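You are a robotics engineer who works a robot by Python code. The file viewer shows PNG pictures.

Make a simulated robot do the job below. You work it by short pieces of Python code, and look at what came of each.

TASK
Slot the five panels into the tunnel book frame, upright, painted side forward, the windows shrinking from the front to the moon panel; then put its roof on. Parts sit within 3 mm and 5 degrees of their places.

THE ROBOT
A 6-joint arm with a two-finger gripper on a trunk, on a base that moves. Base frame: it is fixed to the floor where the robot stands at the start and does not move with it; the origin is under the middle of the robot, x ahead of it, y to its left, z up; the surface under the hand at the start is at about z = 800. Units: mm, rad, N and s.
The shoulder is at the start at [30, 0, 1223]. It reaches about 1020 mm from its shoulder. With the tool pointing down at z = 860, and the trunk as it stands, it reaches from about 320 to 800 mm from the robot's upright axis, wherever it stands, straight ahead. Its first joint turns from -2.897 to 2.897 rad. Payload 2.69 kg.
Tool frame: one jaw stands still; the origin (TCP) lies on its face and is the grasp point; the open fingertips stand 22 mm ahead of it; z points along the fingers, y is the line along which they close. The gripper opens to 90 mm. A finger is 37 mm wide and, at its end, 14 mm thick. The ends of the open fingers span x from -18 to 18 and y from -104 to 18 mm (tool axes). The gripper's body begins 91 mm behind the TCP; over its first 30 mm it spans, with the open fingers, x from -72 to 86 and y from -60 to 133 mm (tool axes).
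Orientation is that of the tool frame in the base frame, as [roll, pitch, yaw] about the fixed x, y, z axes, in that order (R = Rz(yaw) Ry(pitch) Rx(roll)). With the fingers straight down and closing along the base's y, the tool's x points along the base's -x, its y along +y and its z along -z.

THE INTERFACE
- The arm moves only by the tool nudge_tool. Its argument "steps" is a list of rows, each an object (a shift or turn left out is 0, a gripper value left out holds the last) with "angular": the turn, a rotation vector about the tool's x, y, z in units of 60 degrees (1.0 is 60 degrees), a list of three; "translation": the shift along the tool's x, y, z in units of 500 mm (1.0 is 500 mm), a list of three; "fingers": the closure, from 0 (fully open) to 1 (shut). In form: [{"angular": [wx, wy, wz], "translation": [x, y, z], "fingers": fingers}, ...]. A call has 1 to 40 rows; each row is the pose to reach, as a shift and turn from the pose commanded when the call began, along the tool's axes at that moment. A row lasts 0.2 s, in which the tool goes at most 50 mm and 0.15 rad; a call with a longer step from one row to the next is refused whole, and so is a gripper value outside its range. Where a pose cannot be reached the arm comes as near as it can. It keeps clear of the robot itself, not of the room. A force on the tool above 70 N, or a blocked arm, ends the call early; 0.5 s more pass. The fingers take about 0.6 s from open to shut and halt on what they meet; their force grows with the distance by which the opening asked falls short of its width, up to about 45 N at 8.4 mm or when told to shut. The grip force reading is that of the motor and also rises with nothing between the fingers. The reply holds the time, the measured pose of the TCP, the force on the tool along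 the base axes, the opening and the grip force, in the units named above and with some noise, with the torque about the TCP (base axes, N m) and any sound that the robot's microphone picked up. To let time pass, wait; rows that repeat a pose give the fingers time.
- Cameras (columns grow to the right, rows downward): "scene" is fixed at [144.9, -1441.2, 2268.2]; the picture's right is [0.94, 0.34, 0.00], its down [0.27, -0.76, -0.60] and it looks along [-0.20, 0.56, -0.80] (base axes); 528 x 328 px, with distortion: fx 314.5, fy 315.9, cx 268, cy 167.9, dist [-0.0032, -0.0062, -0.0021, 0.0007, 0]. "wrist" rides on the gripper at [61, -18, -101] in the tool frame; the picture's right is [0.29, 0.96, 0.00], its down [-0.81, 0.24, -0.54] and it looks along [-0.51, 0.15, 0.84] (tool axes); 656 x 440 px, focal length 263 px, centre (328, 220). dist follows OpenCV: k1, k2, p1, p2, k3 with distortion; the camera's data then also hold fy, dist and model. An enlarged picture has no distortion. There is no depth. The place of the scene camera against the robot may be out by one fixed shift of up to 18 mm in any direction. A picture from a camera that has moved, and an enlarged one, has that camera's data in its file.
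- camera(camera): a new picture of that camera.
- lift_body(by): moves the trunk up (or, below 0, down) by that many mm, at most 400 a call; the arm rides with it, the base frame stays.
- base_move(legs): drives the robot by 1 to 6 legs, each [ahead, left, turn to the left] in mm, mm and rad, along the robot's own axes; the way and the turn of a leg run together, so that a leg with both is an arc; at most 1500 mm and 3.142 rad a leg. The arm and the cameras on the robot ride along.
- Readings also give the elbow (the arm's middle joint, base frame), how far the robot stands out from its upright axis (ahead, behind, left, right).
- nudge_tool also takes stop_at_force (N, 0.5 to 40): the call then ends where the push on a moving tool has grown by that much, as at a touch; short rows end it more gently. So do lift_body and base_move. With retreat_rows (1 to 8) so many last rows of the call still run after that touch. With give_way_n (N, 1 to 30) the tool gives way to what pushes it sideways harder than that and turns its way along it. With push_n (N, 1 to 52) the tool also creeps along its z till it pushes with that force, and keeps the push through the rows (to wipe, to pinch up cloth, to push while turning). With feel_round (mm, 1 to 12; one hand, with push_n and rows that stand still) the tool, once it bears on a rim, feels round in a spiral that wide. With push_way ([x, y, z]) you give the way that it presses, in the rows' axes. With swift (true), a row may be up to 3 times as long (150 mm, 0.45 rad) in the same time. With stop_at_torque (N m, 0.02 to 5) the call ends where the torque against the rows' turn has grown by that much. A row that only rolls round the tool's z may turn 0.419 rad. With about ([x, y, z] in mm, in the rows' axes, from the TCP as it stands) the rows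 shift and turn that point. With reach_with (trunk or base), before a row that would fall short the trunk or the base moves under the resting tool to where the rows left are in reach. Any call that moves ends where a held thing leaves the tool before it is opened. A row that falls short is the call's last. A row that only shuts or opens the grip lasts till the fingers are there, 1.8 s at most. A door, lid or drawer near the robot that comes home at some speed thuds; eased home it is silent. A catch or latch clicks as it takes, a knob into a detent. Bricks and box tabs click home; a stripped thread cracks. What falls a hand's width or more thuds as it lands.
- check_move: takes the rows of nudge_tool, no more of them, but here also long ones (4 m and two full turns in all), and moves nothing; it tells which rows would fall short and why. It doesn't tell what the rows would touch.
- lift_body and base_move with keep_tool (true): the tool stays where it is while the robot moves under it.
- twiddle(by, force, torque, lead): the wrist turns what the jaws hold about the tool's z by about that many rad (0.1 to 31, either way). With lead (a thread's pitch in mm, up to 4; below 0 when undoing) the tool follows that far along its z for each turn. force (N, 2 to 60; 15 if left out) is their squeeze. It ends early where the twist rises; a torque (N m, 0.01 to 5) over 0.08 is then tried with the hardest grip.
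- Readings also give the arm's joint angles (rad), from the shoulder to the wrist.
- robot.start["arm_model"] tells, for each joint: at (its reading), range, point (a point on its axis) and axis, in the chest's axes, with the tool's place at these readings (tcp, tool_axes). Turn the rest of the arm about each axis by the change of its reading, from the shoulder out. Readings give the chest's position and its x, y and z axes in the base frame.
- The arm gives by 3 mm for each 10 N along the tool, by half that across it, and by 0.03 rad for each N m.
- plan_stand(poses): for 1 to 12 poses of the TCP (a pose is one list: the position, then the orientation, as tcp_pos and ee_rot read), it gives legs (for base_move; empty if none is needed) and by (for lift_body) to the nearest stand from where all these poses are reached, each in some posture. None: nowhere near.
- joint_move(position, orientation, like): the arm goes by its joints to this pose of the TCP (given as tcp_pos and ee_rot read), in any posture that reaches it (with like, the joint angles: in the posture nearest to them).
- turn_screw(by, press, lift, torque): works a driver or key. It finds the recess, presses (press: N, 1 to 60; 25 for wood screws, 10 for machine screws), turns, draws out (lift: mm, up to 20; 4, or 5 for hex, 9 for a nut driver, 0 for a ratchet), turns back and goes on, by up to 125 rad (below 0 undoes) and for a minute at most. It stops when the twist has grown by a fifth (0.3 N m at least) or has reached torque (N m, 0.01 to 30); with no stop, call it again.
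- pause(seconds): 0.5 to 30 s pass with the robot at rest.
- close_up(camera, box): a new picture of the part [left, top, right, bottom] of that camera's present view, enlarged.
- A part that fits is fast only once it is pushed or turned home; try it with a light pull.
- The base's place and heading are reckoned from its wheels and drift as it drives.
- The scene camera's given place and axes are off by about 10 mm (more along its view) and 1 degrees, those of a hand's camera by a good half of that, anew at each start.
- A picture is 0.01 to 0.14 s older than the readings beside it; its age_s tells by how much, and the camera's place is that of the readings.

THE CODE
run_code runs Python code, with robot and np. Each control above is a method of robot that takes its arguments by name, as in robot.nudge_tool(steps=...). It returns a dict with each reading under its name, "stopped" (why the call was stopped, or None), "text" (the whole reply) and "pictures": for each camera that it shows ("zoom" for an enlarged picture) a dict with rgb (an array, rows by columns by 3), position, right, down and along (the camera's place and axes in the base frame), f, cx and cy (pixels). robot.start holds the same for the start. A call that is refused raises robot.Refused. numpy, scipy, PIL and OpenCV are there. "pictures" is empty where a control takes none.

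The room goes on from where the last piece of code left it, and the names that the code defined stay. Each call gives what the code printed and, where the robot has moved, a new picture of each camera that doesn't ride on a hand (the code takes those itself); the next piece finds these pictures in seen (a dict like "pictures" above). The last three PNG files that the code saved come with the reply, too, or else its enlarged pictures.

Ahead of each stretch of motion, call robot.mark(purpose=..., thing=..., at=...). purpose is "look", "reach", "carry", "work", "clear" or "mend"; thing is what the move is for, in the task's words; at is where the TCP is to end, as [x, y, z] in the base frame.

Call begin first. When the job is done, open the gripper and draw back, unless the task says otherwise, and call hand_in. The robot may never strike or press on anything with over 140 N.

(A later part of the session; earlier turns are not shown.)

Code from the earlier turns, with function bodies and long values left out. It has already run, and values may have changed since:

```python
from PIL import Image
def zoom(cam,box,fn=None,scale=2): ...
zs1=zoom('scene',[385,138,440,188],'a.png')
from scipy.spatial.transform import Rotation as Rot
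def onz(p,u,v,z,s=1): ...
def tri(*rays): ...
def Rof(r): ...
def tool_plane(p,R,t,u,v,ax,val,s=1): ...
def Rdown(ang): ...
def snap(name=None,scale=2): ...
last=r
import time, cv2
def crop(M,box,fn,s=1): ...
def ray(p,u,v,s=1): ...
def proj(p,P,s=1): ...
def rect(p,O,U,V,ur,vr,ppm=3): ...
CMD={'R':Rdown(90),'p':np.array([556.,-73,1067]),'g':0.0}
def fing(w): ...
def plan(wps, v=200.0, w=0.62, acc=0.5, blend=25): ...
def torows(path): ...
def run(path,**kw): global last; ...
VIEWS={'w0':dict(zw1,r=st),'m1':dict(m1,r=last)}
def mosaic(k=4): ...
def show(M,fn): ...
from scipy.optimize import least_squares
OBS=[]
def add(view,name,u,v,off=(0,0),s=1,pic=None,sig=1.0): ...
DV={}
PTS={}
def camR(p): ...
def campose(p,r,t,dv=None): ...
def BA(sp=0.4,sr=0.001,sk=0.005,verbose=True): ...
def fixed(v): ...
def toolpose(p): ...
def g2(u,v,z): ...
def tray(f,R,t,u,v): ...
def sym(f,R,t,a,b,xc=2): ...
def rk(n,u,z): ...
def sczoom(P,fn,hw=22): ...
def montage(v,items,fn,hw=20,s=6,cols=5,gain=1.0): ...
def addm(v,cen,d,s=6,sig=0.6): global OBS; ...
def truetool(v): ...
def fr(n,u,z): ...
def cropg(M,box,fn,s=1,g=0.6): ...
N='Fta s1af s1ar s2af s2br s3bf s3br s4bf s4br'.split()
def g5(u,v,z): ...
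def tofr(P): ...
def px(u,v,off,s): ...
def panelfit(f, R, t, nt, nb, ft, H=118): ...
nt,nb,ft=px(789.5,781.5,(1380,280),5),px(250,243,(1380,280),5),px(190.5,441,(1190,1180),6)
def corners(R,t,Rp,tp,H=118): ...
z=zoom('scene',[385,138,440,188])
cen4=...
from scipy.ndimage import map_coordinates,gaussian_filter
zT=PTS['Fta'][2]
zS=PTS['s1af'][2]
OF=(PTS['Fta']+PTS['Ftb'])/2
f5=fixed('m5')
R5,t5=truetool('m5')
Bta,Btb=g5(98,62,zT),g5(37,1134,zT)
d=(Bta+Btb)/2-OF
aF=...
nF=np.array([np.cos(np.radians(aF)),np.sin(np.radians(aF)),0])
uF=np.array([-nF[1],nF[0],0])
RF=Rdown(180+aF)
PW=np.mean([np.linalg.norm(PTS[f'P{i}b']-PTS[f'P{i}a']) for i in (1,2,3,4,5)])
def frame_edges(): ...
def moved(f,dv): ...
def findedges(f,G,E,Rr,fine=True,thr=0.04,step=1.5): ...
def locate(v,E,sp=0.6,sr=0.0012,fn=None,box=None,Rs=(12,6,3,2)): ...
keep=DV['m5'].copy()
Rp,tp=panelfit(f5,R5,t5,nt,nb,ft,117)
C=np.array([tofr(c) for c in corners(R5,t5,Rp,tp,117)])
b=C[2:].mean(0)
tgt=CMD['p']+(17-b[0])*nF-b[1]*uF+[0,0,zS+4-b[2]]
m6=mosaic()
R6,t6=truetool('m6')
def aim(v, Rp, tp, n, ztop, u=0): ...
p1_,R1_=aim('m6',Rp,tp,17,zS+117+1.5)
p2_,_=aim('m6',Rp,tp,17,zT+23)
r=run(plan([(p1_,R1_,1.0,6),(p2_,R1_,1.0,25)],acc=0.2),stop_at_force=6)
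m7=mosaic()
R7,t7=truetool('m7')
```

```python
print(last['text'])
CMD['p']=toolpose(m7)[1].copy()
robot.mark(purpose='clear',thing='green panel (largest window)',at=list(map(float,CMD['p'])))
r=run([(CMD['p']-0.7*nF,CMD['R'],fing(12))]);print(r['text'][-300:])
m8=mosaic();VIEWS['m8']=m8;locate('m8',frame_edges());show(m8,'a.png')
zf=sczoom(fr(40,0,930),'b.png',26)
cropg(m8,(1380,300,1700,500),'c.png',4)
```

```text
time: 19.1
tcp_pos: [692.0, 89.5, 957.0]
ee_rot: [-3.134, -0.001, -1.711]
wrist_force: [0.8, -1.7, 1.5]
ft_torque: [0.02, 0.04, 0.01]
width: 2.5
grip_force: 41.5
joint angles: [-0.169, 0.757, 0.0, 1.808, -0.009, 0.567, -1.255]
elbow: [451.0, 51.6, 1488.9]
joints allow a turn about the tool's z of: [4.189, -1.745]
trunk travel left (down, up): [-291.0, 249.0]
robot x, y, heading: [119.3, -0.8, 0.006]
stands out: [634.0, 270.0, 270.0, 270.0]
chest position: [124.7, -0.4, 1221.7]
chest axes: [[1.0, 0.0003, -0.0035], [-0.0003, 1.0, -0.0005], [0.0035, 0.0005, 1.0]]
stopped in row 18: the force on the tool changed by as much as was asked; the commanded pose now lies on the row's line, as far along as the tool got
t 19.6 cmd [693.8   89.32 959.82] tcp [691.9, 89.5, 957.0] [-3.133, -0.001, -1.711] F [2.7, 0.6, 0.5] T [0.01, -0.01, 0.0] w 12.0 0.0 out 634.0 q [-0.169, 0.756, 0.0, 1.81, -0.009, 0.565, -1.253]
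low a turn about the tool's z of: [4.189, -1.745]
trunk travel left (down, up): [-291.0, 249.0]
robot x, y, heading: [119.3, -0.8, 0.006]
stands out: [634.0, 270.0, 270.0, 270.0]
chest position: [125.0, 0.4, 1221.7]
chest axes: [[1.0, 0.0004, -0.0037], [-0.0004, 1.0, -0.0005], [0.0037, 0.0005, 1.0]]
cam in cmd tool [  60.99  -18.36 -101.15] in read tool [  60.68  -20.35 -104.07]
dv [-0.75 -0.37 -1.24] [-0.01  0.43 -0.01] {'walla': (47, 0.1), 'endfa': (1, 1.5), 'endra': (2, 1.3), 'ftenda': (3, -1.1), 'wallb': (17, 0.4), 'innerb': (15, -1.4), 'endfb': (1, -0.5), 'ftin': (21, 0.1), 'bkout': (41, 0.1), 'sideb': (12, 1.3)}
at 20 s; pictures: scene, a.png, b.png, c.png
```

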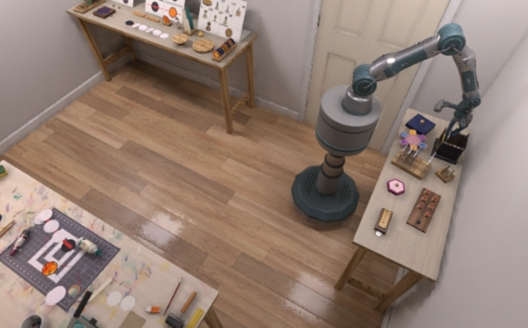

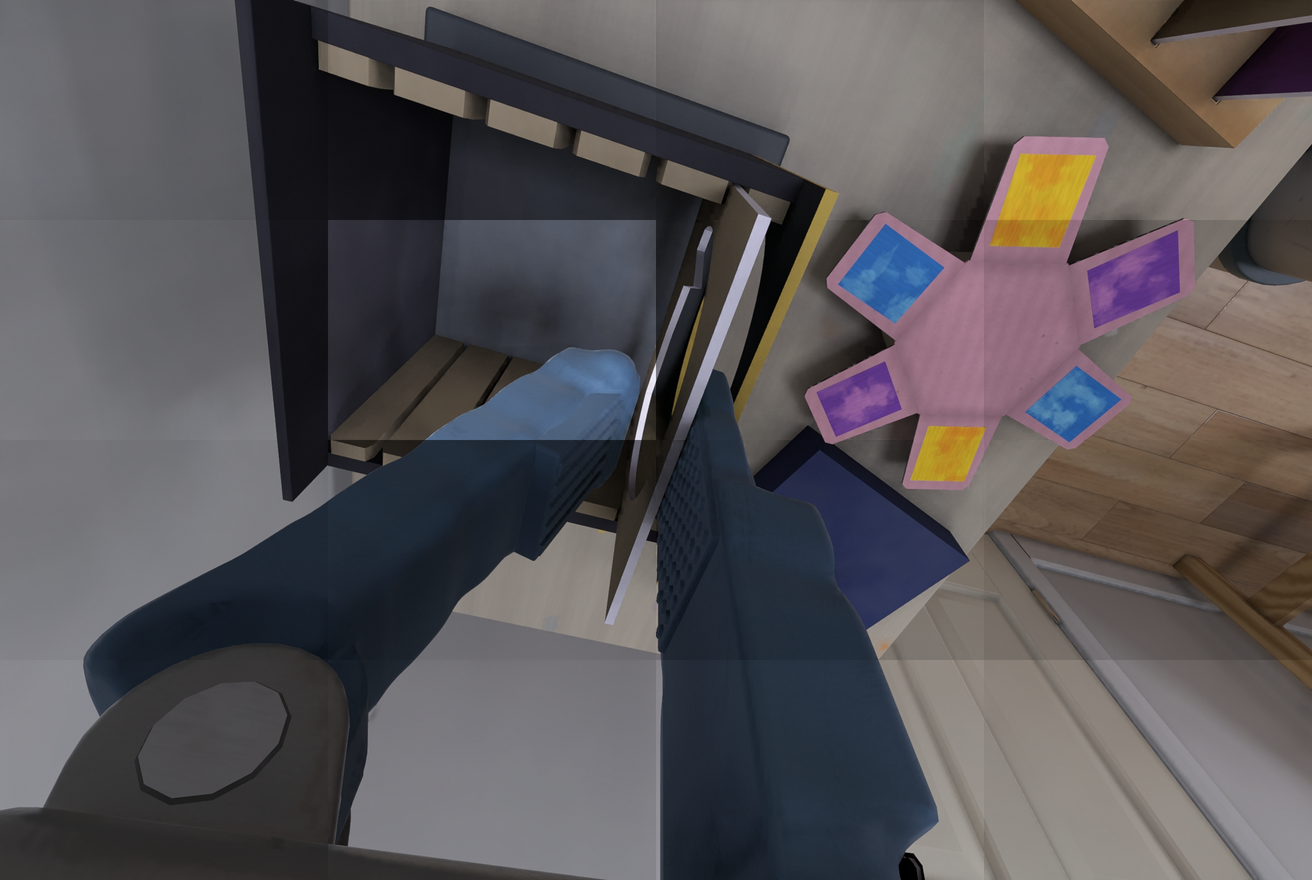

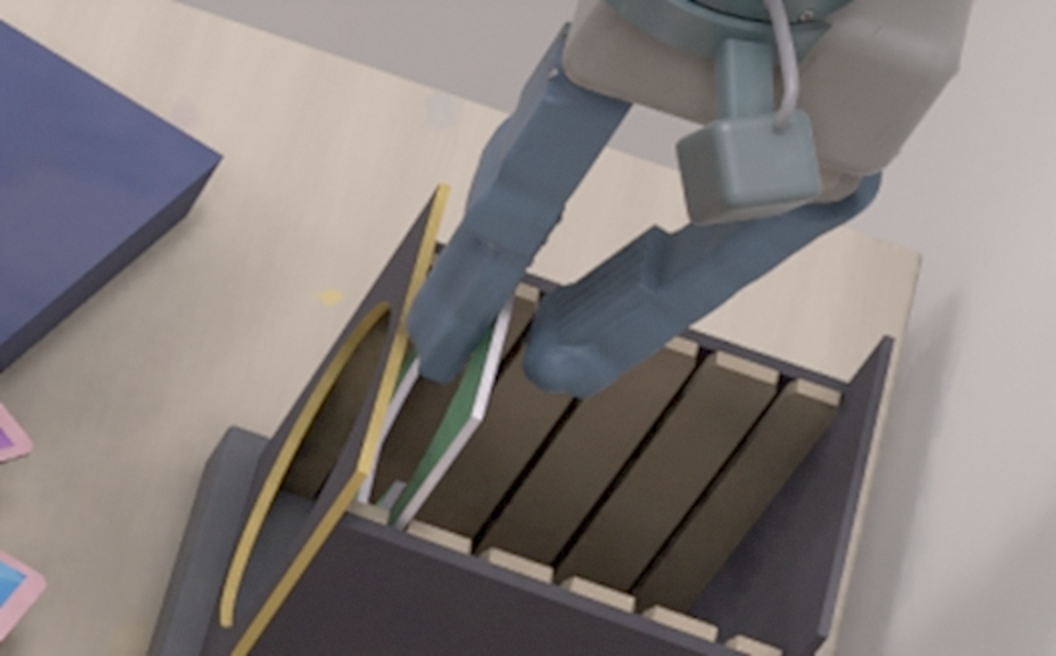

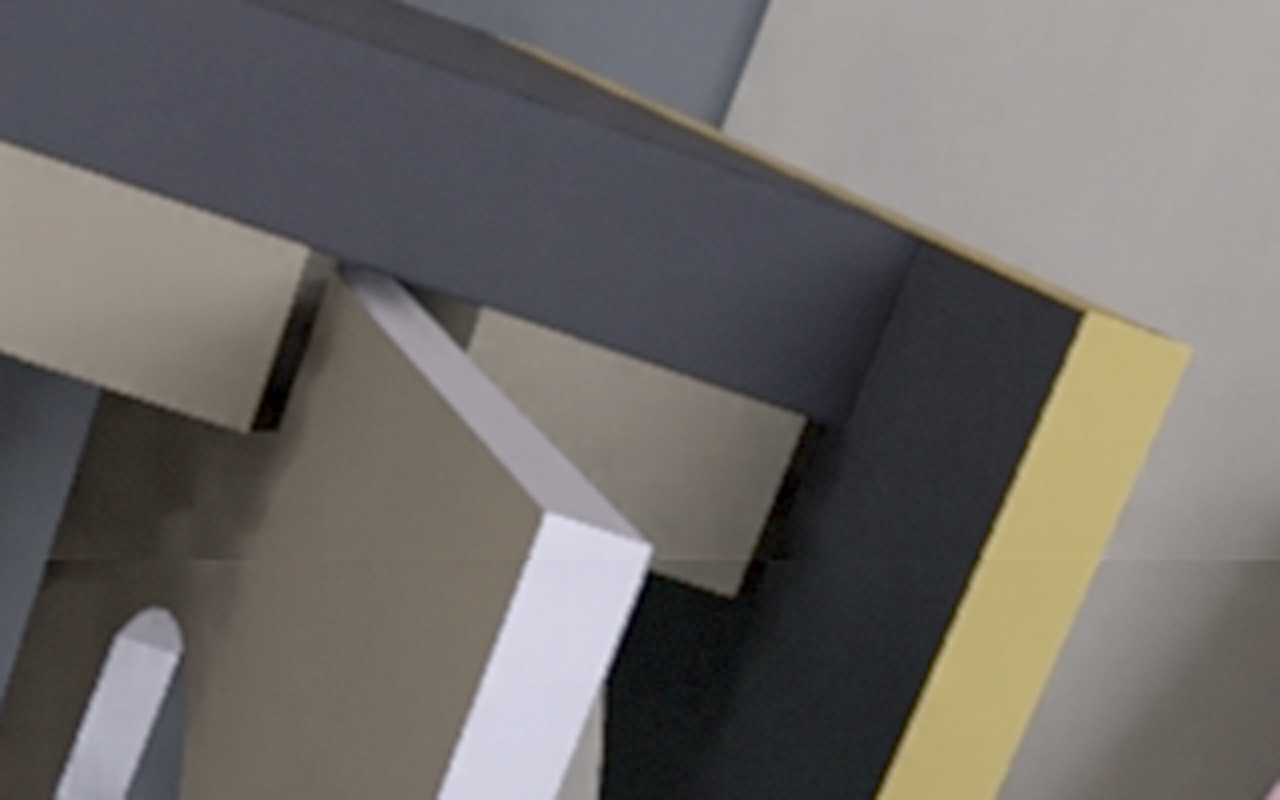

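```python
p=CMD['p'].copy()
robot.mark(purpose='clear',thing='green panel (largest window)',at=list(map(float,p-4*nF+[0,0,32])))
r=run(plan([(p+[0,0,4],CMD['R'],fing(12),20),(p-4*nF+[0,0,8],CMD['R'],fing(12),25),(p-4*nF+[0,0,32],CMD['R'],fing(12),80)],acc=0.2));print(r['text'][-200:])
m9=mosaic();VIEWS['m9']=m9;locate('m9',frame_edges());show(m9,'a.png')
zf=sczoom(fr(40,0,930),'b.png',26)
```

```text
t 21.0 cmd [689.84  89.89 991.82] tcp [687.5, 90.3, 987.7] [-3.134, -0.003, -1.711] F [0.2, 0.5, 0.2] T [-0.03, 0.01, -0.02] w 12.0 0.0 out 629.0 q [-0.173, 0.693, 0.0, 1.826, -0.009, 0.614, -1.251]
t x, y, heading: [119.2, -0.8, 0.006]
stands out: [629.0, 270.0, 270.0, 270.0]
chest position: [124.2, 0.2, 1221.8]
chest axes: [[1.0, 0.0003, -0.0033], [-0.0004, 1.0, -0.0005], [0.0033, 0.0005, 1.0]]
cam in cmd tool [ 60.4  -16.4  -99.17] in read tool [  60.49  -18.77 -103.28]
dv [ 0.29 -0.74 -0.17] [-0.69 -0.05  0.33] {'walla': (48, -0.5), 'innera': (35, -1.3), 'endfa': (4, 1.6), 'wallb': (23, 0.2), 'innerb': (16, -1.1), 'endfb': (1, -1.4), 'endrb': (1, 1.3), 'ftin': (26, 0.1), 'bkout': (41, 0.0), 'sideb': (14, 1.3)}
at 21 s; pictures: scene, a.png, b.png
```

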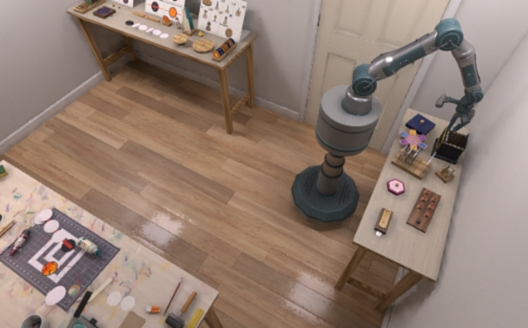

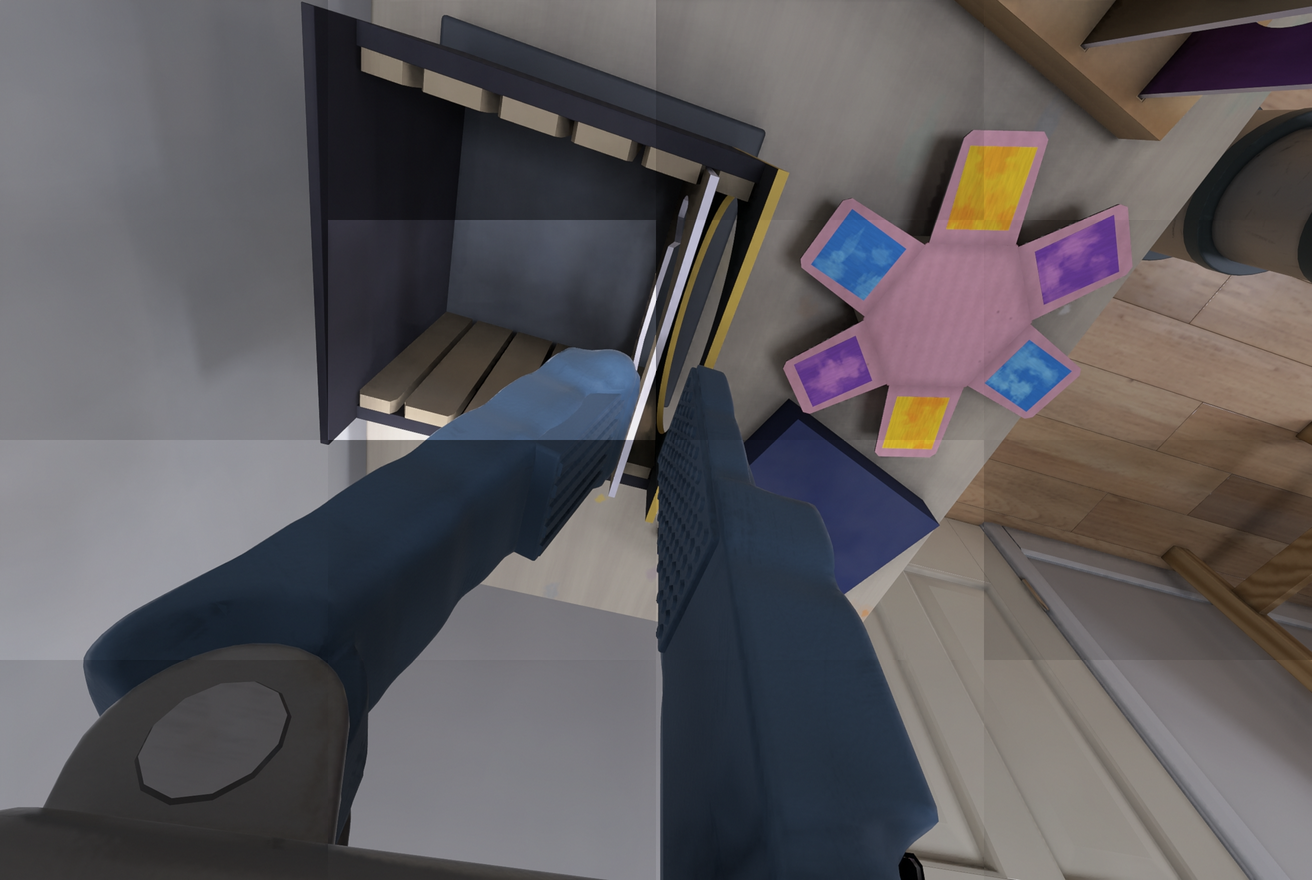

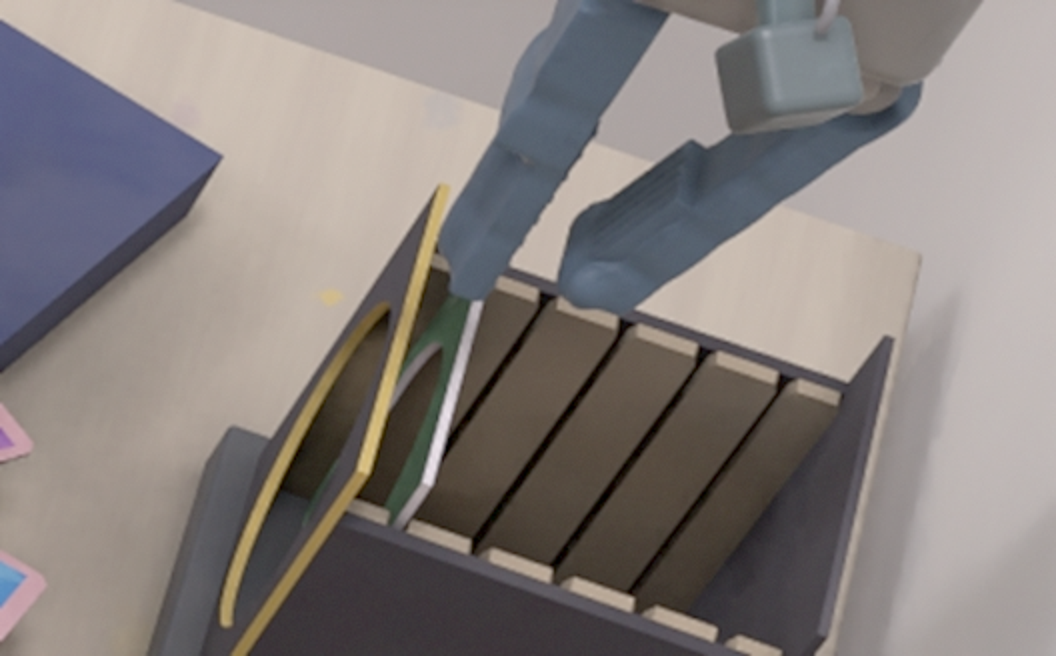

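```python
def onu(f,uv,u):
    o,d=ray(f,*uv);return tofr(o+d*(u-(o-OF)@uF)/(d@uF))
f9=fixed('m9');print('green far top',onu(f9,(1223.5,992.5),PW/2))
CMD['p']=truetool('m9')[1].copy()
d=sum(PTS[f'P{i}b']-PTS[f'P{i}a'] for i in range(1,6));aR=np.degrees(np.arctan2(d[1],d[0]))-90
nR=np.array([np.cos(np.radians(aR)),np.sin(np.radians(aR)),0]);uR=np.array([-nR[1],nR[0],0]);RP=Rdown(180+aR);RPf=Rdown(aR)
def tork(P): return np.array([P@nR,P@uR,P[2]])
TOP={i:tork((PTS[f'P{i}a']+PTS[f'P{i}b'])/2) for i in range(1,6)};print(TOP,aR,'held',tork(truetool('m4')[1]))
n1=TOP[1][0]-3.0
h=rk(n1+7,TOP[1][1],958);p=CMD['p'].copy()
mid=(p+h)/2;mid[2]=1005
path=plan([(mid,Rdown(80),fing(12)),(h+[0,0,25],RPf,fing(12)),(h,RPf,fing(12),80)],w=0.72)
print(len(path),robot.check_move(steps=torows(path))['text'])
robot.mark(purpose='reach',thing='purple panel (second window)',at=list(map(float,rk(n1+1.3,TOP[1][1],922))))
run(path)
m10=mosaic();VIEWS['m10']=m10;show(m10,'a.png')
cen10=montage('m10',{n:PTS[n] for n in 'P1a P1b P3a P3b P5a P5b rk5a rk1a sr1 sr3 Fta blue1'.split()},'b.png',hw=30,s=4)
```

```text
green far top [ 17.38  57.91 930.59]
{1: array([479.67,  99.34, 922.34]), 2: array([515.63,  99.31, 922.35]), 3: array([545.85,  99.31, 922.31]), 4: array([587.48,  99.28, 922.32]), 5: array([623.34,  99.29, 922.31])} -20.252605615008747 held [583.52 100.12 921.77]
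28 would fall short: row 24, 25, 26, 27, 28 (row 24: joint 6 at its end (1 is at the shoulder); short by 4.0 mm and 1.571 rad; another posture of the arm reaches the last pose; with reach_with the robot looks for a place from which the rows are in reach)
Traceback (most recent call last):
  File "code31", line 15, in <module>
    run(path)
    ~~~^^^^^^
  File "code10", line 29, in run
    r=robot.nudge_tool(steps=torows(path),**kw);last=r
Refused: row 25 steps farther than a row can; nothing moved
at 21 s; pictures: scene
```

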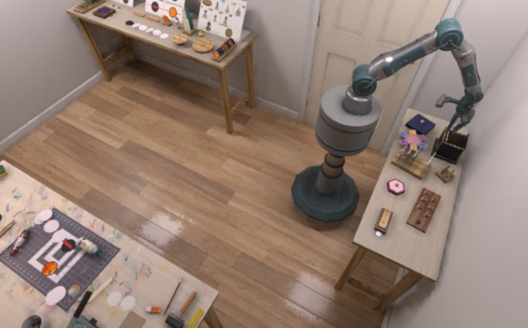

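```python
def torows(path):
    rows=[];prev=np.zeros(3)
    for p,R,g in path:
        v=Rot.from_matrix(CMD['R'].T@R).as_rotvec();a=np.linalg.norm(v)
        if a>1e-6:
            v2=v*(a-2*np.pi)/a
            if np.linalg.norm(v2-prev)<np.linalg.norm(v-prev): v=v2
        prev=v
        rows.append({'translation':list(map(float,CMD['R'].T@(p-CMD['p'])/500)),'angular':list(map(float,v/(np.pi/3))),'fingers':g})
    return rows
def ok(path):
    t=robot.check_move(steps=torows(path))['text'];print(len(path),t);assert t.startswith('every row')
ok(path)
robot.mark(purpose='reach',thing='purple panel (second window)',at=list(map(float,rk(n1+1.3,TOP[1][1],922))))
run(path)
m10=mosaic();VIEWS['m10']=m10;show(m10,'a.png')
cen10=montage('m10',{n:PTS[n] for n in 'P1a P1b P3a P3b P5a P5b rk5a rk1a sr1 sr3 Fta blue1'.split()},'b.png',hw=30,s=4)
```

```text
28 every row is in reach
Traceback (most recent call last):
  File "code32", line 15, in <module>
    run(path)
    ~~~^^^^^^
  File "code10", line 29, in run
    r=robot.nudge_tool(steps=torows(path),**kw);last=r
Refused: row 25 steps farther than a row can; nothing moved
at 21 s; pictures: scene
```

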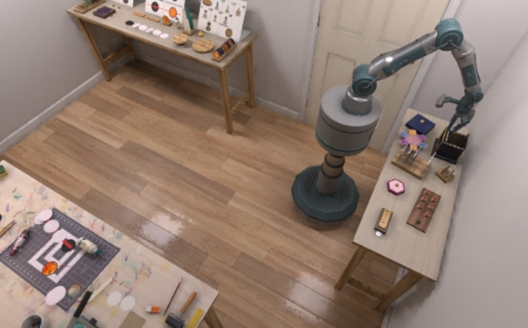

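```python
rows=torows(path);A=np.array([r_['angular'] for r_ in rows])*np.pi/3;T_=np.array([r_['translation'] for r_ in rows])*500
print(np.array2string(np.c_[A[1:],np.linalg.norm(np.diff(A,axis=0),axis=1),np.linalg.norm(np.diff(T_,axis=0),axis=1)],precision=3))
```

```text
[[-0.001  0.     0.107  0.081  6.586]
 [-0.001  0.001  0.239  0.132 10.663]
 [-0.002  0.001  0.38   0.141 11.418]
 [-0.003  0.002  0.521  0.141 11.418]
 [-0.004  0.003  0.661  0.141 11.418]
 [-0.005  0.003  0.802  0.141 11.418]
 [-0.006  0.004  0.943  0.141 11.418]
 [-0.007  0.004  1.084  0.141 11.418]
 [-0.008  0.005  1.225  0.141 11.418]
 [-0.008  0.005  1.366  0.141 11.418]
 [-0.009  0.006  1.506  0.14  11.344]
 [-0.01   0.007  1.645  0.139 10.964]
 [-0.01   0.007  1.788  0.143 10.67 ]
 [-0.009  0.008  1.929  0.141 10.576]
 [-0.009  0.009  2.07   0.141 10.576]
 [-0.008  0.01   2.211  0.141 10.576]
 [-0.008  0.011  2.352  0.141 10.576]
 [-0.007  0.012  2.492  0.141 10.576]
 [-0.007  0.013  2.633  0.141 10.576]
 [-0.006  0.014  2.774  0.141 10.576]
 [-0.005  0.015  2.915  0.141 10.576]
 [-0.004  0.016  3.056  0.141 10.576]
 [-0.004  0.017  3.2    0.144 10.55 ]
 [-0.002  0.018  3.359  0.159  9.418]
 [-0.002  0.018  3.359  0.    10.458]
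 [-0.002  0.018  3.359  0.     8.85 ]
 [-0.002  0.018  3.359  0.     3.221]]
at 21 s; pictures: none, as the robot has not moved
```

```python
def plan(wps,v=200.,w=0.7,acc=0.5):
    from scipy.ndimage import uniform_filter1d
    P=[CMD['p']]+[np.array(x[0],float) for x in wps];Rs=[CMD['R']]+[x[1] for x in wps];G=[CMD['g']]+[x[2] for x in wps]
    rv=[np.zeros(3)]
    for i in range(1,len(P)): rv.append(rv[-1]+Rot.from_matrix(Rs[i]@Rs[i-1].T).as_rotvec())
    T=[0]
    for i in range(1,len(P)):
        vi=wps[i-1][3] if len(wps[i-1])>3 else v
        T.append(T[-1]+max(np.linalg.norm(P[i]-P[i-1])/vi,np.linalg.norm(rv[i]-rv[i-1])/w,0.05))
    dt=0.01;tt=np.arange(-acc,T[-1]+acc+0.4,dt)
    X=np.hstack([np.array(P),np.array(rv),np.array(G)[:,None]])
    Y=uniform_filter1d(np.stack([np.interp(tt,T,X[:,k]) for k in range(7)],1),max(1,int(acc/dt)),axis=0,mode='nearest')
    n=int(np.ceil((T[-1]+acc)/0.2));ts=-acc/2+(T[-1]+acc)*np.arange(1,n+1)/n;out=[]
    for t_ in ts:
        y=np.array([np.interp(t_,tt,Y[:,k]) for k in range(7)]);i=int(np.clip(np.searchsorted(T,t_)-1,0,len(P)-2))
        out.append((y[:3],Rot.from_rotvec(y[3:6]-rv[i]).as_matrix()@Rs[i],float(np.clip(y[6],0,1))))
    out[-1]=(P[-1],Rs[-1],G[-1])
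    return out
path=plan([(mid,Rdown(80),fing(12)),(h+[0,0,25],RPf,fing(12)),(h,RPf,fing(12),80)],w=0.72)
ok(path)
robot.mark(purpose='reach',thing='purple panel (second window)',at=list(map(float,rk(n1+1.3,TOP[1][1],922))))
run(path)
m10=mosaic();VIEWS['m10']=m10;show(m10,'a.png')
cen10=montage('m10',{n:PTS[n] for n in 'P1a P1b P3a P3b P5a P5b rk5a rk1a sr1 sr3 Fta blue1'.split()},'b.png',hw=30,s=4)
```

```text
28 every row is in reach
t 27.1 cmd [488.16 -74.23 958.  ] tcp [488.6, -73.2, 959.2] [-3.137, 0.001, 1.219] F [-0.3, -0.4, -1.1] T [0.03, -0.04, 0.02] w 12.0 0.1 out 496.0 q [0.211, 0.508, 0.0, 2.438, -0.007, 0.197, 1.719]
cam in cmd tool [  62.51  -16.73 -102.7 ] in read tool [  61.31  -17.15 -101.48]
at 27 s; pictures: scene, a.png, b.png
```

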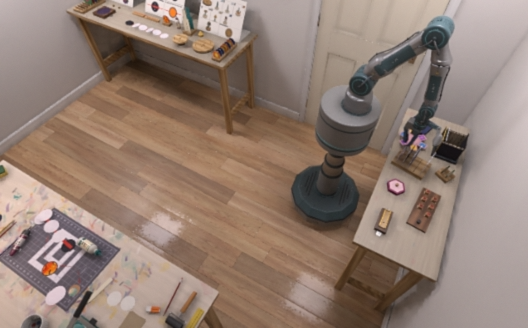

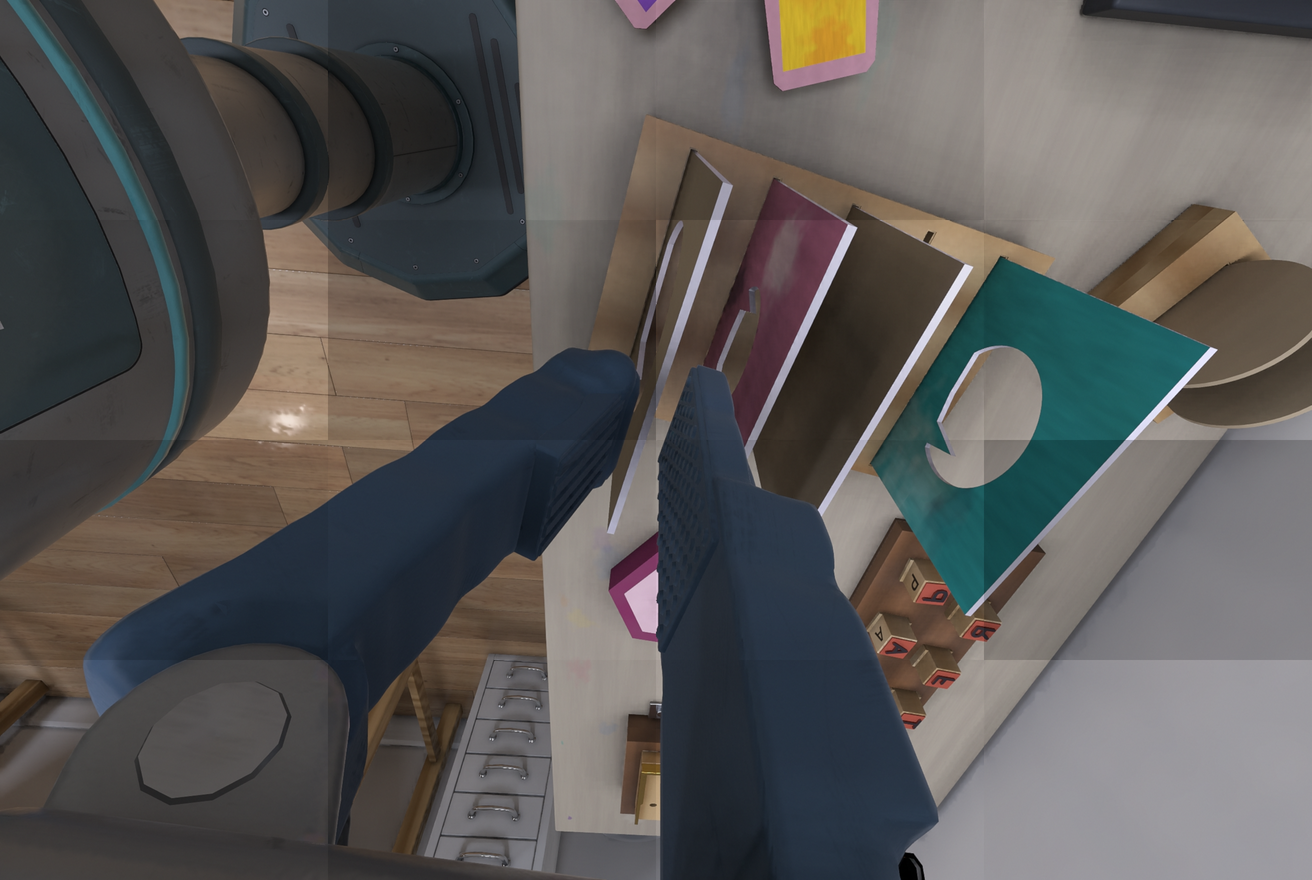

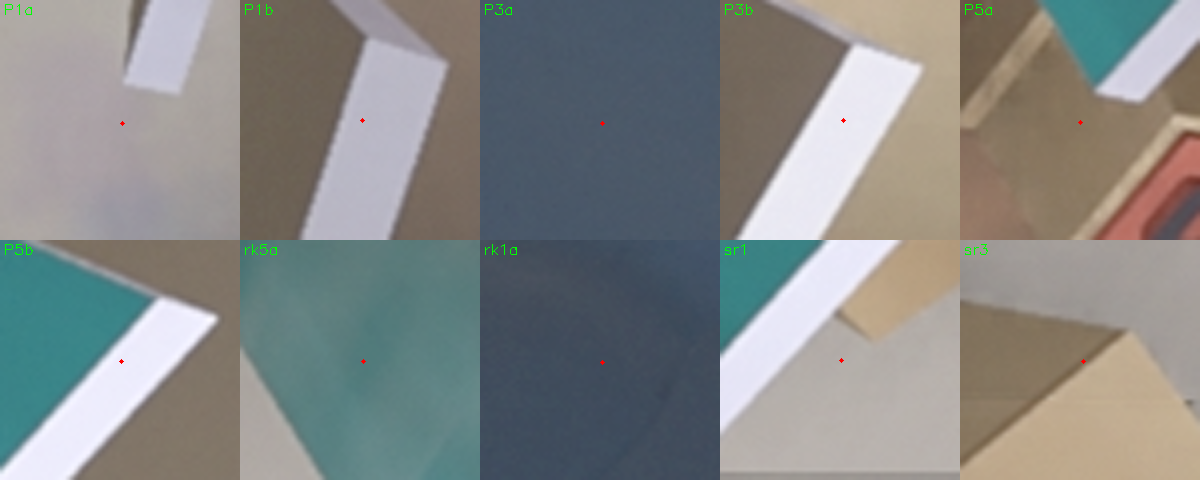

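```python
addm('m10',cen10,dict(P1a=(151,89),P1b=(408,50),P3b=(888,55),P5a=(1117,97),P5b=(190,307),sr1=(875,344),sr3=(1130,328)),s=4)
for v in ('m6','m7','m8','m9'): DV.pop(v,None)
BA(sp=0.5,sr=0.001,sk=0.002,verbose=False)
def refresh():
    global zT,zS,OF,aF,nF,uF,RF,PW,aR,nR,uR,RP,RPf,TOP,f5
    zT=PTS['Fta'][2];zS=PTS['s1af'][2];OF=(PTS['Fta']+PTS['Ftb'])/2;OF[2]=0
    f5=fixed('m5');Bta,Btb=g5(98,62,zT),g5(37,1134,zT);d=(Bta+Btb)/2-OF
    aF=np.mean([np.degrees(np.arctan2(d[1],d[0])),np.degrees(np.arctan2(*(Btb-Bta)[1::-1]))-90,np.degrees(np.arctan2(*(PTS['Ftb']-PTS['Fta'])[1::-1]))-90])
    nF=np.array([np.cos(np.radians(aF)),np.sin(np.radians(aF)),0]);uF=np.array([-nF[1],nF[0],0]);RF=Rdown(180+aF)
    PW=np.mean([np.linalg.norm(PTS[f'P{i}b']-PTS[f'P{i}a']) for i in (1,2,3,4,5)])
    d=sum(PTS[f'P{i}b']-PTS[f'P{i}a'] for i in range(1,6));aR=np.degrees(np.arctan2(d[1],d[0]))-90
    nR=np.array([np.cos(np.radians(aR)),np.sin(np.radians(aR)),0]);uR=np.array([-nR[1],nR[0],0]);RP=Rdown(180+aR);RPf=Rdown(aR)
    TOP={i:tork((PTS[f'P{i}a']+PTS[f'P{i}b'])/2) for i in range(1,6)}
    print(OF,aF,zT,zS,PW,aR,TOP)
refresh()
for n in N+['Ftb']: print(n,tofr(PTS[n]))
R,t=truetool('m10');f10=fixed('m10');print('tool',tork(t),np.degrees(Rot.from_matrix(RPf.T@R).as_rotvec()),R.T@(f10['position']-t))
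for n in ('P1a','P1b'): print(n,R.T@(PTS[n]-t))
print('P2b',tork(onz(f10,1703,452,TOP[2][2])),'slots',[tork(onz(f10,*uv,PTS['rk1a'][2])) for uv in [(1391,301),(1555,358),(1712,413),(1863,466),(2007,515)]])
R5,t5=truetool('m5');Rp,tp=panelfit(f5,R5,t5,nt,nb,ft,116)
R4,t4=truetool('m4');print([tork(c) for c in corners(R4,t4,Rp,tp,116)])
```

```text
rot deg [ 0.4  -0.36 -0.17] [0.04 0.1  0.14] t [-3.95 -6.57 -4.27] [0.39 3.17 4.95] k 1.0003 0.0011 rms 0.34995071399621325
m1 [-0.45  0.82  0.11] [-0.15 -1.1   0.08]
m10 [-0.23 -0.41  0.21] [0.49 0.28 0.01]
m2 [0.65 0.12 0.03] [-0.64 -0.42 -0.4 ]
m3 [ 0.46  0.52 -0.37] [0.1  0.98 0.33]
m4 [-0.13 -0.3  -0.36] [0.36 0.42 0.15]
m5 [-0.13 -0.67  0.31] [-0.24 -0.14  0.05]
w0 [-0.59  0.11  0.33] [-0.95 -0.1  -2.19]
[677.11  91.52   0.  ] -8.060714498793262 932.2483119127635 912.3631926385007 115.73798223029762 -20.19278577930791 {1: array([480.22,  99.67, 922.44]), 2: array([516.11,  99.64, 922.44]), 3: array([546.19,  99.63, 922.36]), 4: array([587.89,  99.6 , 922.42]), 5: array([623.76,  99.65, 922.41])}
Fta [  0.01 -64.32 932.25]
s1af [ 14.03 -58.36 912.36]
s1ar [ 19.85 -58.43 912.3 ]
s2af [ 36.01 -58.36 912.29]
s2br [ 41.81  58.55 912.33]
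s3bf [ 57.93  58.46 912.38]
s3br [ 63.75  58.52 912.36]
s4bf [ 79.83  58.43 912.44]
s4br [ 85.77  58.55 912.37]
Ftb [ -0.01  64.32 932.26]
tool [484.52  99.77 959.89] [ 0.23 -0.05  0.11] [  67.35  -24.05 -101.06]
P1a [-57.93  -4.05  37.49]
P1b [57.79 -4.25 37.44]
P2b [512.83 157.43 922.44] slots [array([477.76, 157.9 , 820.11]), array([513.41, 157.83, 820.11]), array([549.24, 157.68, 820.11]), array([585.38, 157.52, 820.11]), array([621.28, 157.63, 820.11])]
panel in tool [-0.56 -0.62 -0.42] [-0.37 -0.12 -0.03] res [ 0.    0.02 -0.   -0.04 -0.   -0.01 -0.32 -0.35 -0.06]
[array([584.57,  42.21, 922.18]), array([584.35, 157.94, 922.31]), array([584.18,  42.33, 806.18]), array([583.96, 158.07, 806.31])]
at 27 s; pictures: none, as the robot has not moved
```

```python
KS=PW/116.17
def frame_edges():
    E=[];ribs=[(3,13.3)]+[(20.8+22*k,35.2+22*k) for k in range(4)]+[(108.8,119)];F=lambda n,u,z:fr(n*KS,u*KS,z)
    for s,nm in((-1,'a'),(1,'b')):
        for a,b in ribs:
            E.append(('wall'+nm,F(a,s*58.62,zS),F(b,s*58.62,zS),-s*uF,0))
            E.append(('inner'+nm,F(a,s*52.9,zS),F(b,s*52.9,zS),s*uF,0))
        for k in range(5):
            E.append(('endf'+nm,F(14.25+22*k,s*53.5,zS),F(14.25+22*k,s*57.8,zS),-nF,1))
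            E.append(('endr'+nm,F(19.85+22*k,s*53.5,zS),F(19.85+22*k,s*57.8,zS),nF,1))
        E.append(('ftend'+nm,F(-1,s*64.4,zT),F(1,s*64.4,zT),-s*uF,1))
    E.append(('ftin',F(1.75,-63,zT),F(1.75,63,zT),-nF,0))
    E.append(('bkout',F(123.7,-63,zT),F(123.7,63,zT),nF,0))
    E.append(('sideb',F(3,64.25,zS),F(119,64.25,zS),uF,0))
    return E
keep=DV['m5'].copy();print(keep[:3],keep[3:]*1000);locate('m5',frame_edges());DV['m5']=keep
for v in('m6','m7'):
    locate(v,frame_edges());print(np.array([tofr(c) for c in corners(*truetool(v),Rp,tp,116)]))
def grasp(v,n,u,z,R,name):
    Rt,t=truetool(v);off=CMD['p']-t;n0=tork(t)[0]
    robot.mark(purpose='reach',thing=name,at=list(map(float,rk(n,u,z))))
    run(plan([(rk(n0,u,z+19)+off,R,CMD['g']),(rk(n,u,z)+off,R,CMD['g'])],v=40,acc=0.3),stop_at_force=5)
    assert not last['stopped']
    run([(CMD['p'],R,1.0)])
grasp('m10',477.8,99.7,922.2,RPf,'purple panel (second window)')
m11=mosaic();VIEWS['m11']=m11;show(m11,'a.png');print(tork(toolpose(m11)[1]))
```

```text
[-0.13 -0.67  0.31] [-0.24 -0.14  0.05]
dv [-0.02 -0.56  0.33] [-0.76 -0.06  0.65] {'walla': (48, 0.0), 'innera': (44, 0.0), 'endfa': (15, -0.1), 'endra': (15, -1.0), 'ftenda': (3, 0.3), 'wallb': (33, 0.1), 'innerb': (33, -0.0), 'endrb': (12, -0.8), 'endfb': (9, 0.2), 'ftin': (22, 0.2), 'bkout': (41, 0.3), 'sideb': (24, -0.1)}
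dv [ 0.52 -0.21 -0.27] [-0.31 -0.45  0.4 ] {'walla': (48, -0.0), 'innera': (43, -0.1), 'endra': (13, -1.3), 'endfa': (12, -0.0), 'ftenda': (3, 0.2), 'innerb': (27, -0.1), 'wallb': (24, 0.1), 'endfb': (9, 0.1), 'endrb': (9, -1.2), 'ftin': (5, -0.3), 'bkout': (41, 0.2), 'sideb': (19, -0.0)}
[[  16.73  -58.14 1032.18]
 [  17.54   57.59 1032.37]
 [  15.65  -57.94  916.18]
 [  16.47   57.79  916.38]]
dv [-0.18 -0.71  1.49] [-0.12 -0.34  0.08] {'walla': (48, 0.2), 'innera': (45, 0.3), 'endfa': (1, -0.2), 'endra': (3, -1.1), 'innerb': (1, -0.0), 'wallb': (1, 0.1), 'endrb': (1, 1.1), 'ftin': (19, 0.2), 'bkout': (40, 0.0), 'sideb': (3, -0.3)}
[[ 18.14 -57.88 961.81]
 [ 18.07  57.86 961.63]
 [ 18.49 -58.06 845.81]
 [ 18.42  57.68 845.63]]
t 30.0 cmd [481.83 -71.98 920.31] tcp [481.1, -69.6, 921.0] [-3.139, 0.001, 1.219] F [0.6, -0.7, -0.5] T [-0.01, 0.03, 0.0] w 12.0 0.0 out 489.0 q [0.208, 0.618, 0.0, 2.447, -0.016, 0.077, 1.733]
t 30.7 cmd [481.83 -71.98 920.31] tcp [481.2, -70.4, 920.6] [3.138, 0.001, 1.221] F [4.0, -0.4, 0.0] T [-0.07, -0.22, 0.08] w 2.4 41.3 out 489.0 q [0.206, 0.616, 0.0, 2.45, -0.024, 0.068, 1.74]
cam in cmd tool [  62.07  -18.6  -102.49] in read tool [  60.75  -16.94 -102.32]
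[476.91  99.94 921.82]
at 31 s; pictures: scene, a.png
```

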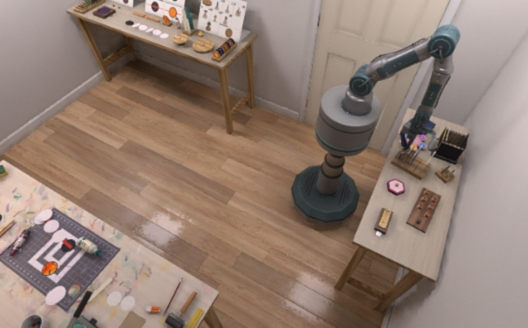

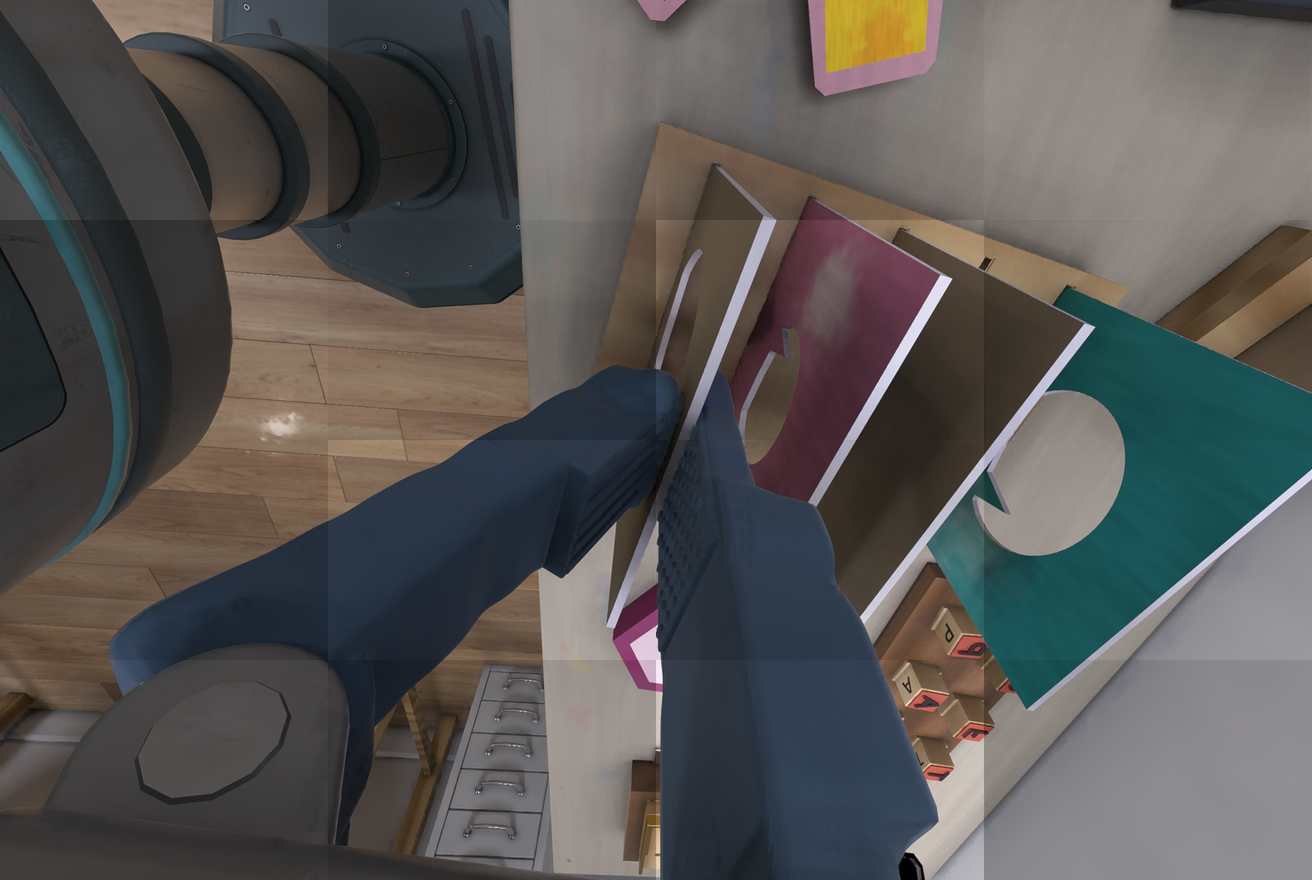

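```python
def slotn(k): return (17+22*(k-1))*KS
def hover(k,dz=5):
    Rw=RF@Rp.T;return fr(slotn(k),0,zS+116+dz)-Rw@tp,Rw
p=CMD['p'].copy()+1.5*nR;h,Rw=hover(2)
hi=h.copy();hi[2]=1068;p2=p.copy();p2[2]=1068
path=plan([(p+[0,0,1],RPf,1.0,15),(p+[0,0,25],RPf,1.0,70),(p2,RPf,1.0),((p2+hi)/2,Rdown(76),1.0),(hi,Rw,1.0),(h,Rw,1.0,60)],v=190,w=0.72,acc=0.4)
ok(path)
robot.mark(purpose='carry',thing='purple panel (second window)',at=list(map(float,fr(slotn(2)-0.6,0,932))))
run(path)
m12=mosaic();VIEWS['m12']=m12;locate('m12',frame_edges(),fn='a.png')
cenp=montage('m12',{'nt':nt,'nb':nb,'ft':ft},'b.png',hw=30,s=6,cols=3)
```

```text
34 every row is in reach
t 38.4 cmd [ 714.89   85.6  1032.94] tcp [712.3, 87.6, 1033.6] [-3.135, -0.003, -1.713] F [-0.2, -0.5, -0.8] T [-0.01, 0.01, 0.05] w 2.4 41.0 out 655.0 q [-0.159, 0.658, 0.0, 1.73, -0.007, 0.745, -1.264]
cam in cmd tool [  60.59  -16.53 -102.82] in read tool [  62.27  -19.44 -102.09]
dv [ 0.21  0.68 -0.7 ] [0.03 0.25 0.25] {'walla': (48, -0.0), 'innera': (42, -0.2), 'endfa': (11, -0.0), 'endra': (14, -1.3), 'wallb': (18, 0.2), 'innerb': (20, -0.1), 'endfb': (7, 0.3), 'endrb': (6, -1.3), 'ftin': (28, 0.0), 'bkout': (41, 0.2), 'sideb': (15, -0.2)}
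at 38 s; pictures: scene, a.png, b.png
```

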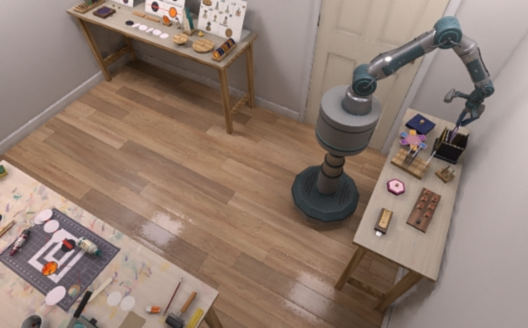

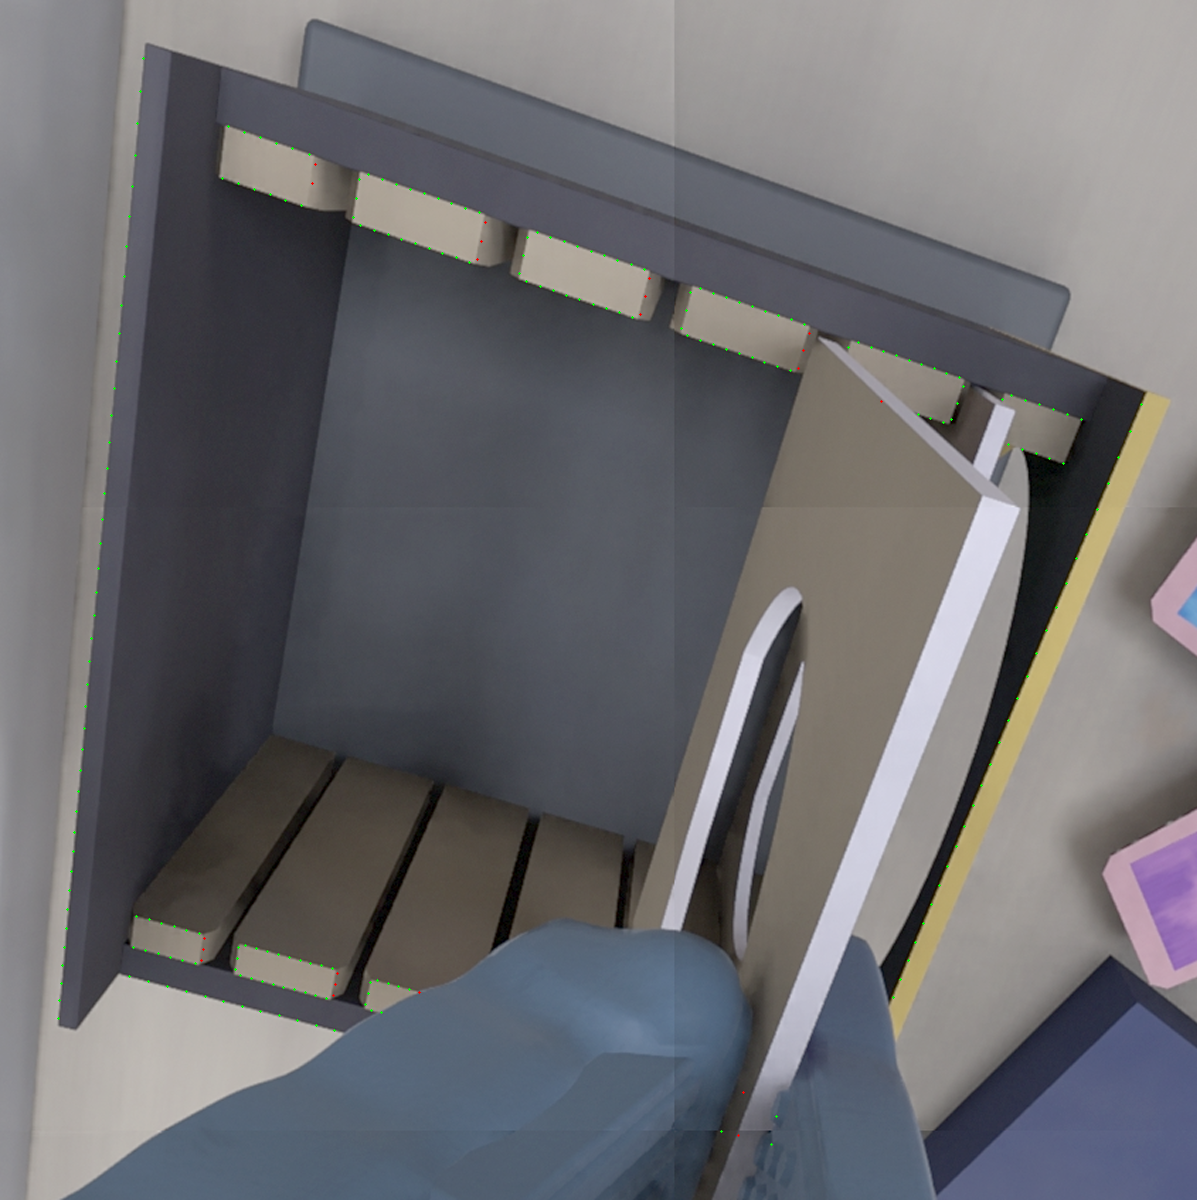

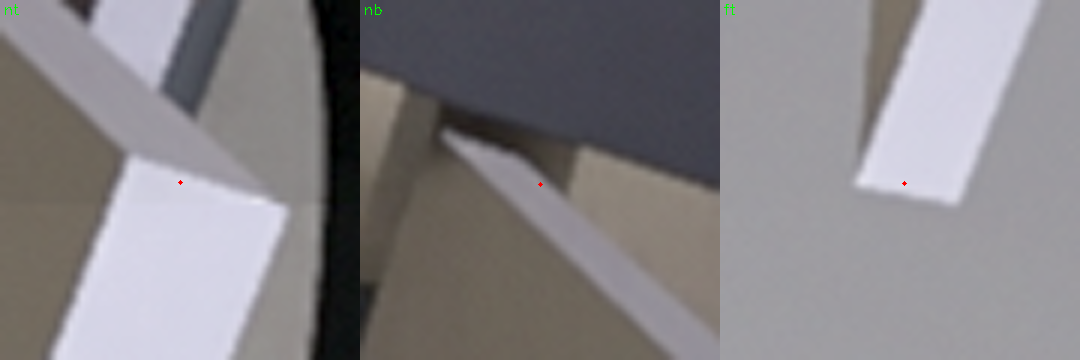

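```python
def held(v,cen,a,b,c):
    R,t=truetool(v);Rp_,tp_=panelfit(fixed(v),R,t,px(*a,cen['nt'],6),px(*b,cen['nb'],6),px(*c,cen['ft'],6),116)
    print(np.array([tofr(x) for x in corners(R,t,Rp_,tp_,116)]));return Rp_,tp_
Rp2,tp2=held('m12',cenp,(209,180),(480,141),(907,195));print(slotn(2))
p1_,R1_=aim('m12',Rp2,tp2,slotn(2),zS+116+1.5);print(p1_-CMD['p'],np.degrees(Rot.from_matrix(CMD['R'].T@R1_).as_rotvec()))
f=fixed('m12');print(onz(f,*proj(f,fr(17,-57.9,930.6)),930.6));cg=montage('m12',{'g':fr(17,-57.9,930.6)},'b.png',cols=1)
```

```text
panel in tool [-0.32 -0.49 -1.12] [0.83 0.05 0.05] res [-0.01 -0.01  0.02  0.02  0.    0.01  0.73  0.16  0.08]
[[  37.32  -57.22 1035.34]
 [  37.75   58.52 1034.67]
 [  39.79  -57.9   919.36]
 [  40.22   57.84  918.7 ]]
38.85496519739698
[ 1.19 -0.82 -5.13] [-1.22 -0.33 -0.21]
[685.82  31.8  930.6 ]
at 38 s; pictures: b.png
```

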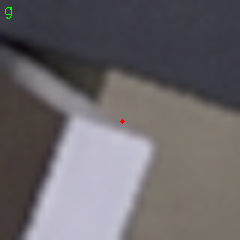

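```python
def insert(v,Rp_,tp_,k,ztop,name,dn=-0.3,F=5):
    p1_,R1_=aim(v,Rp_,tp_,slotn(k),zS+116+1.5);p2_,_=aim(v,Rp_,tp_,slotn(k)+dn,ztop)
    robot.mark(purpose='carry',thing=name,at=list(map(float,p2_)))
    return run(plan([(p1_,R1_,1.0,10),(p2_,R1_,1.0,25)],acc=0.2),stop_at_force=F)
insert('m12',Rp2,tp2,2,932,'purple panel (second window)')
m13=mosaic();VIEWS['m13']=m13;locate('m13',frame_edges());show(m13,'a.png')
print(np.array([tofr(c) for c in corners(*truetool('m13'),Rp2,tp2,116)]))
zf=sczoom(fr(40,0,930),'b.png',26)
```

```text
STOPPED stopped in row 6: the force on the tool changed by as much as was asked; the commanded pose now lies on the row's line, as far along as the tool got
t 40.1 cmd [ 713.7   86.8 1023.5] tcp [713.7, 86.8, 1023.5] [3.122, 0.007, -1.71] F [-0.2, -1.2, -0.4] T [0.06, 0.05, -0.06] w 2.4 40.9 out 660.0 q [-0.148, 0.688, 0.0, 1.707, 0.017, 0.761, -1.297]
cam in cmd tool [  61.53  -21.72 -100.36] in read tool [  61.16  -21.34 -100.67]
dv [-0.99 -0.77  0.41] [-0.41  0.92 -0.19] {'walla': (48, -0.1), 'innera': (40, -0.1), 'endfa': (13, -0.0), 'endra': (10, -1.1), 'ftenda': (3, 0.3), 'wallb': (16, 0.1), 'innerb': (17, -0.0), 'endrb': (7, -1.2), 'endfb': (5, 0.2), 'ftin': (28, 0.1), 'bkout': (41, 0.2), 'sideb': (12, -0.0)}
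[[  39.95  -58.54 1024.24]
 [  39.68   57.19 1024.53]
 [  39.43  -58.26  908.25]
 [  39.15   57.47  908.53]]
at 40 s; pictures: scene, a.png, b.png
```

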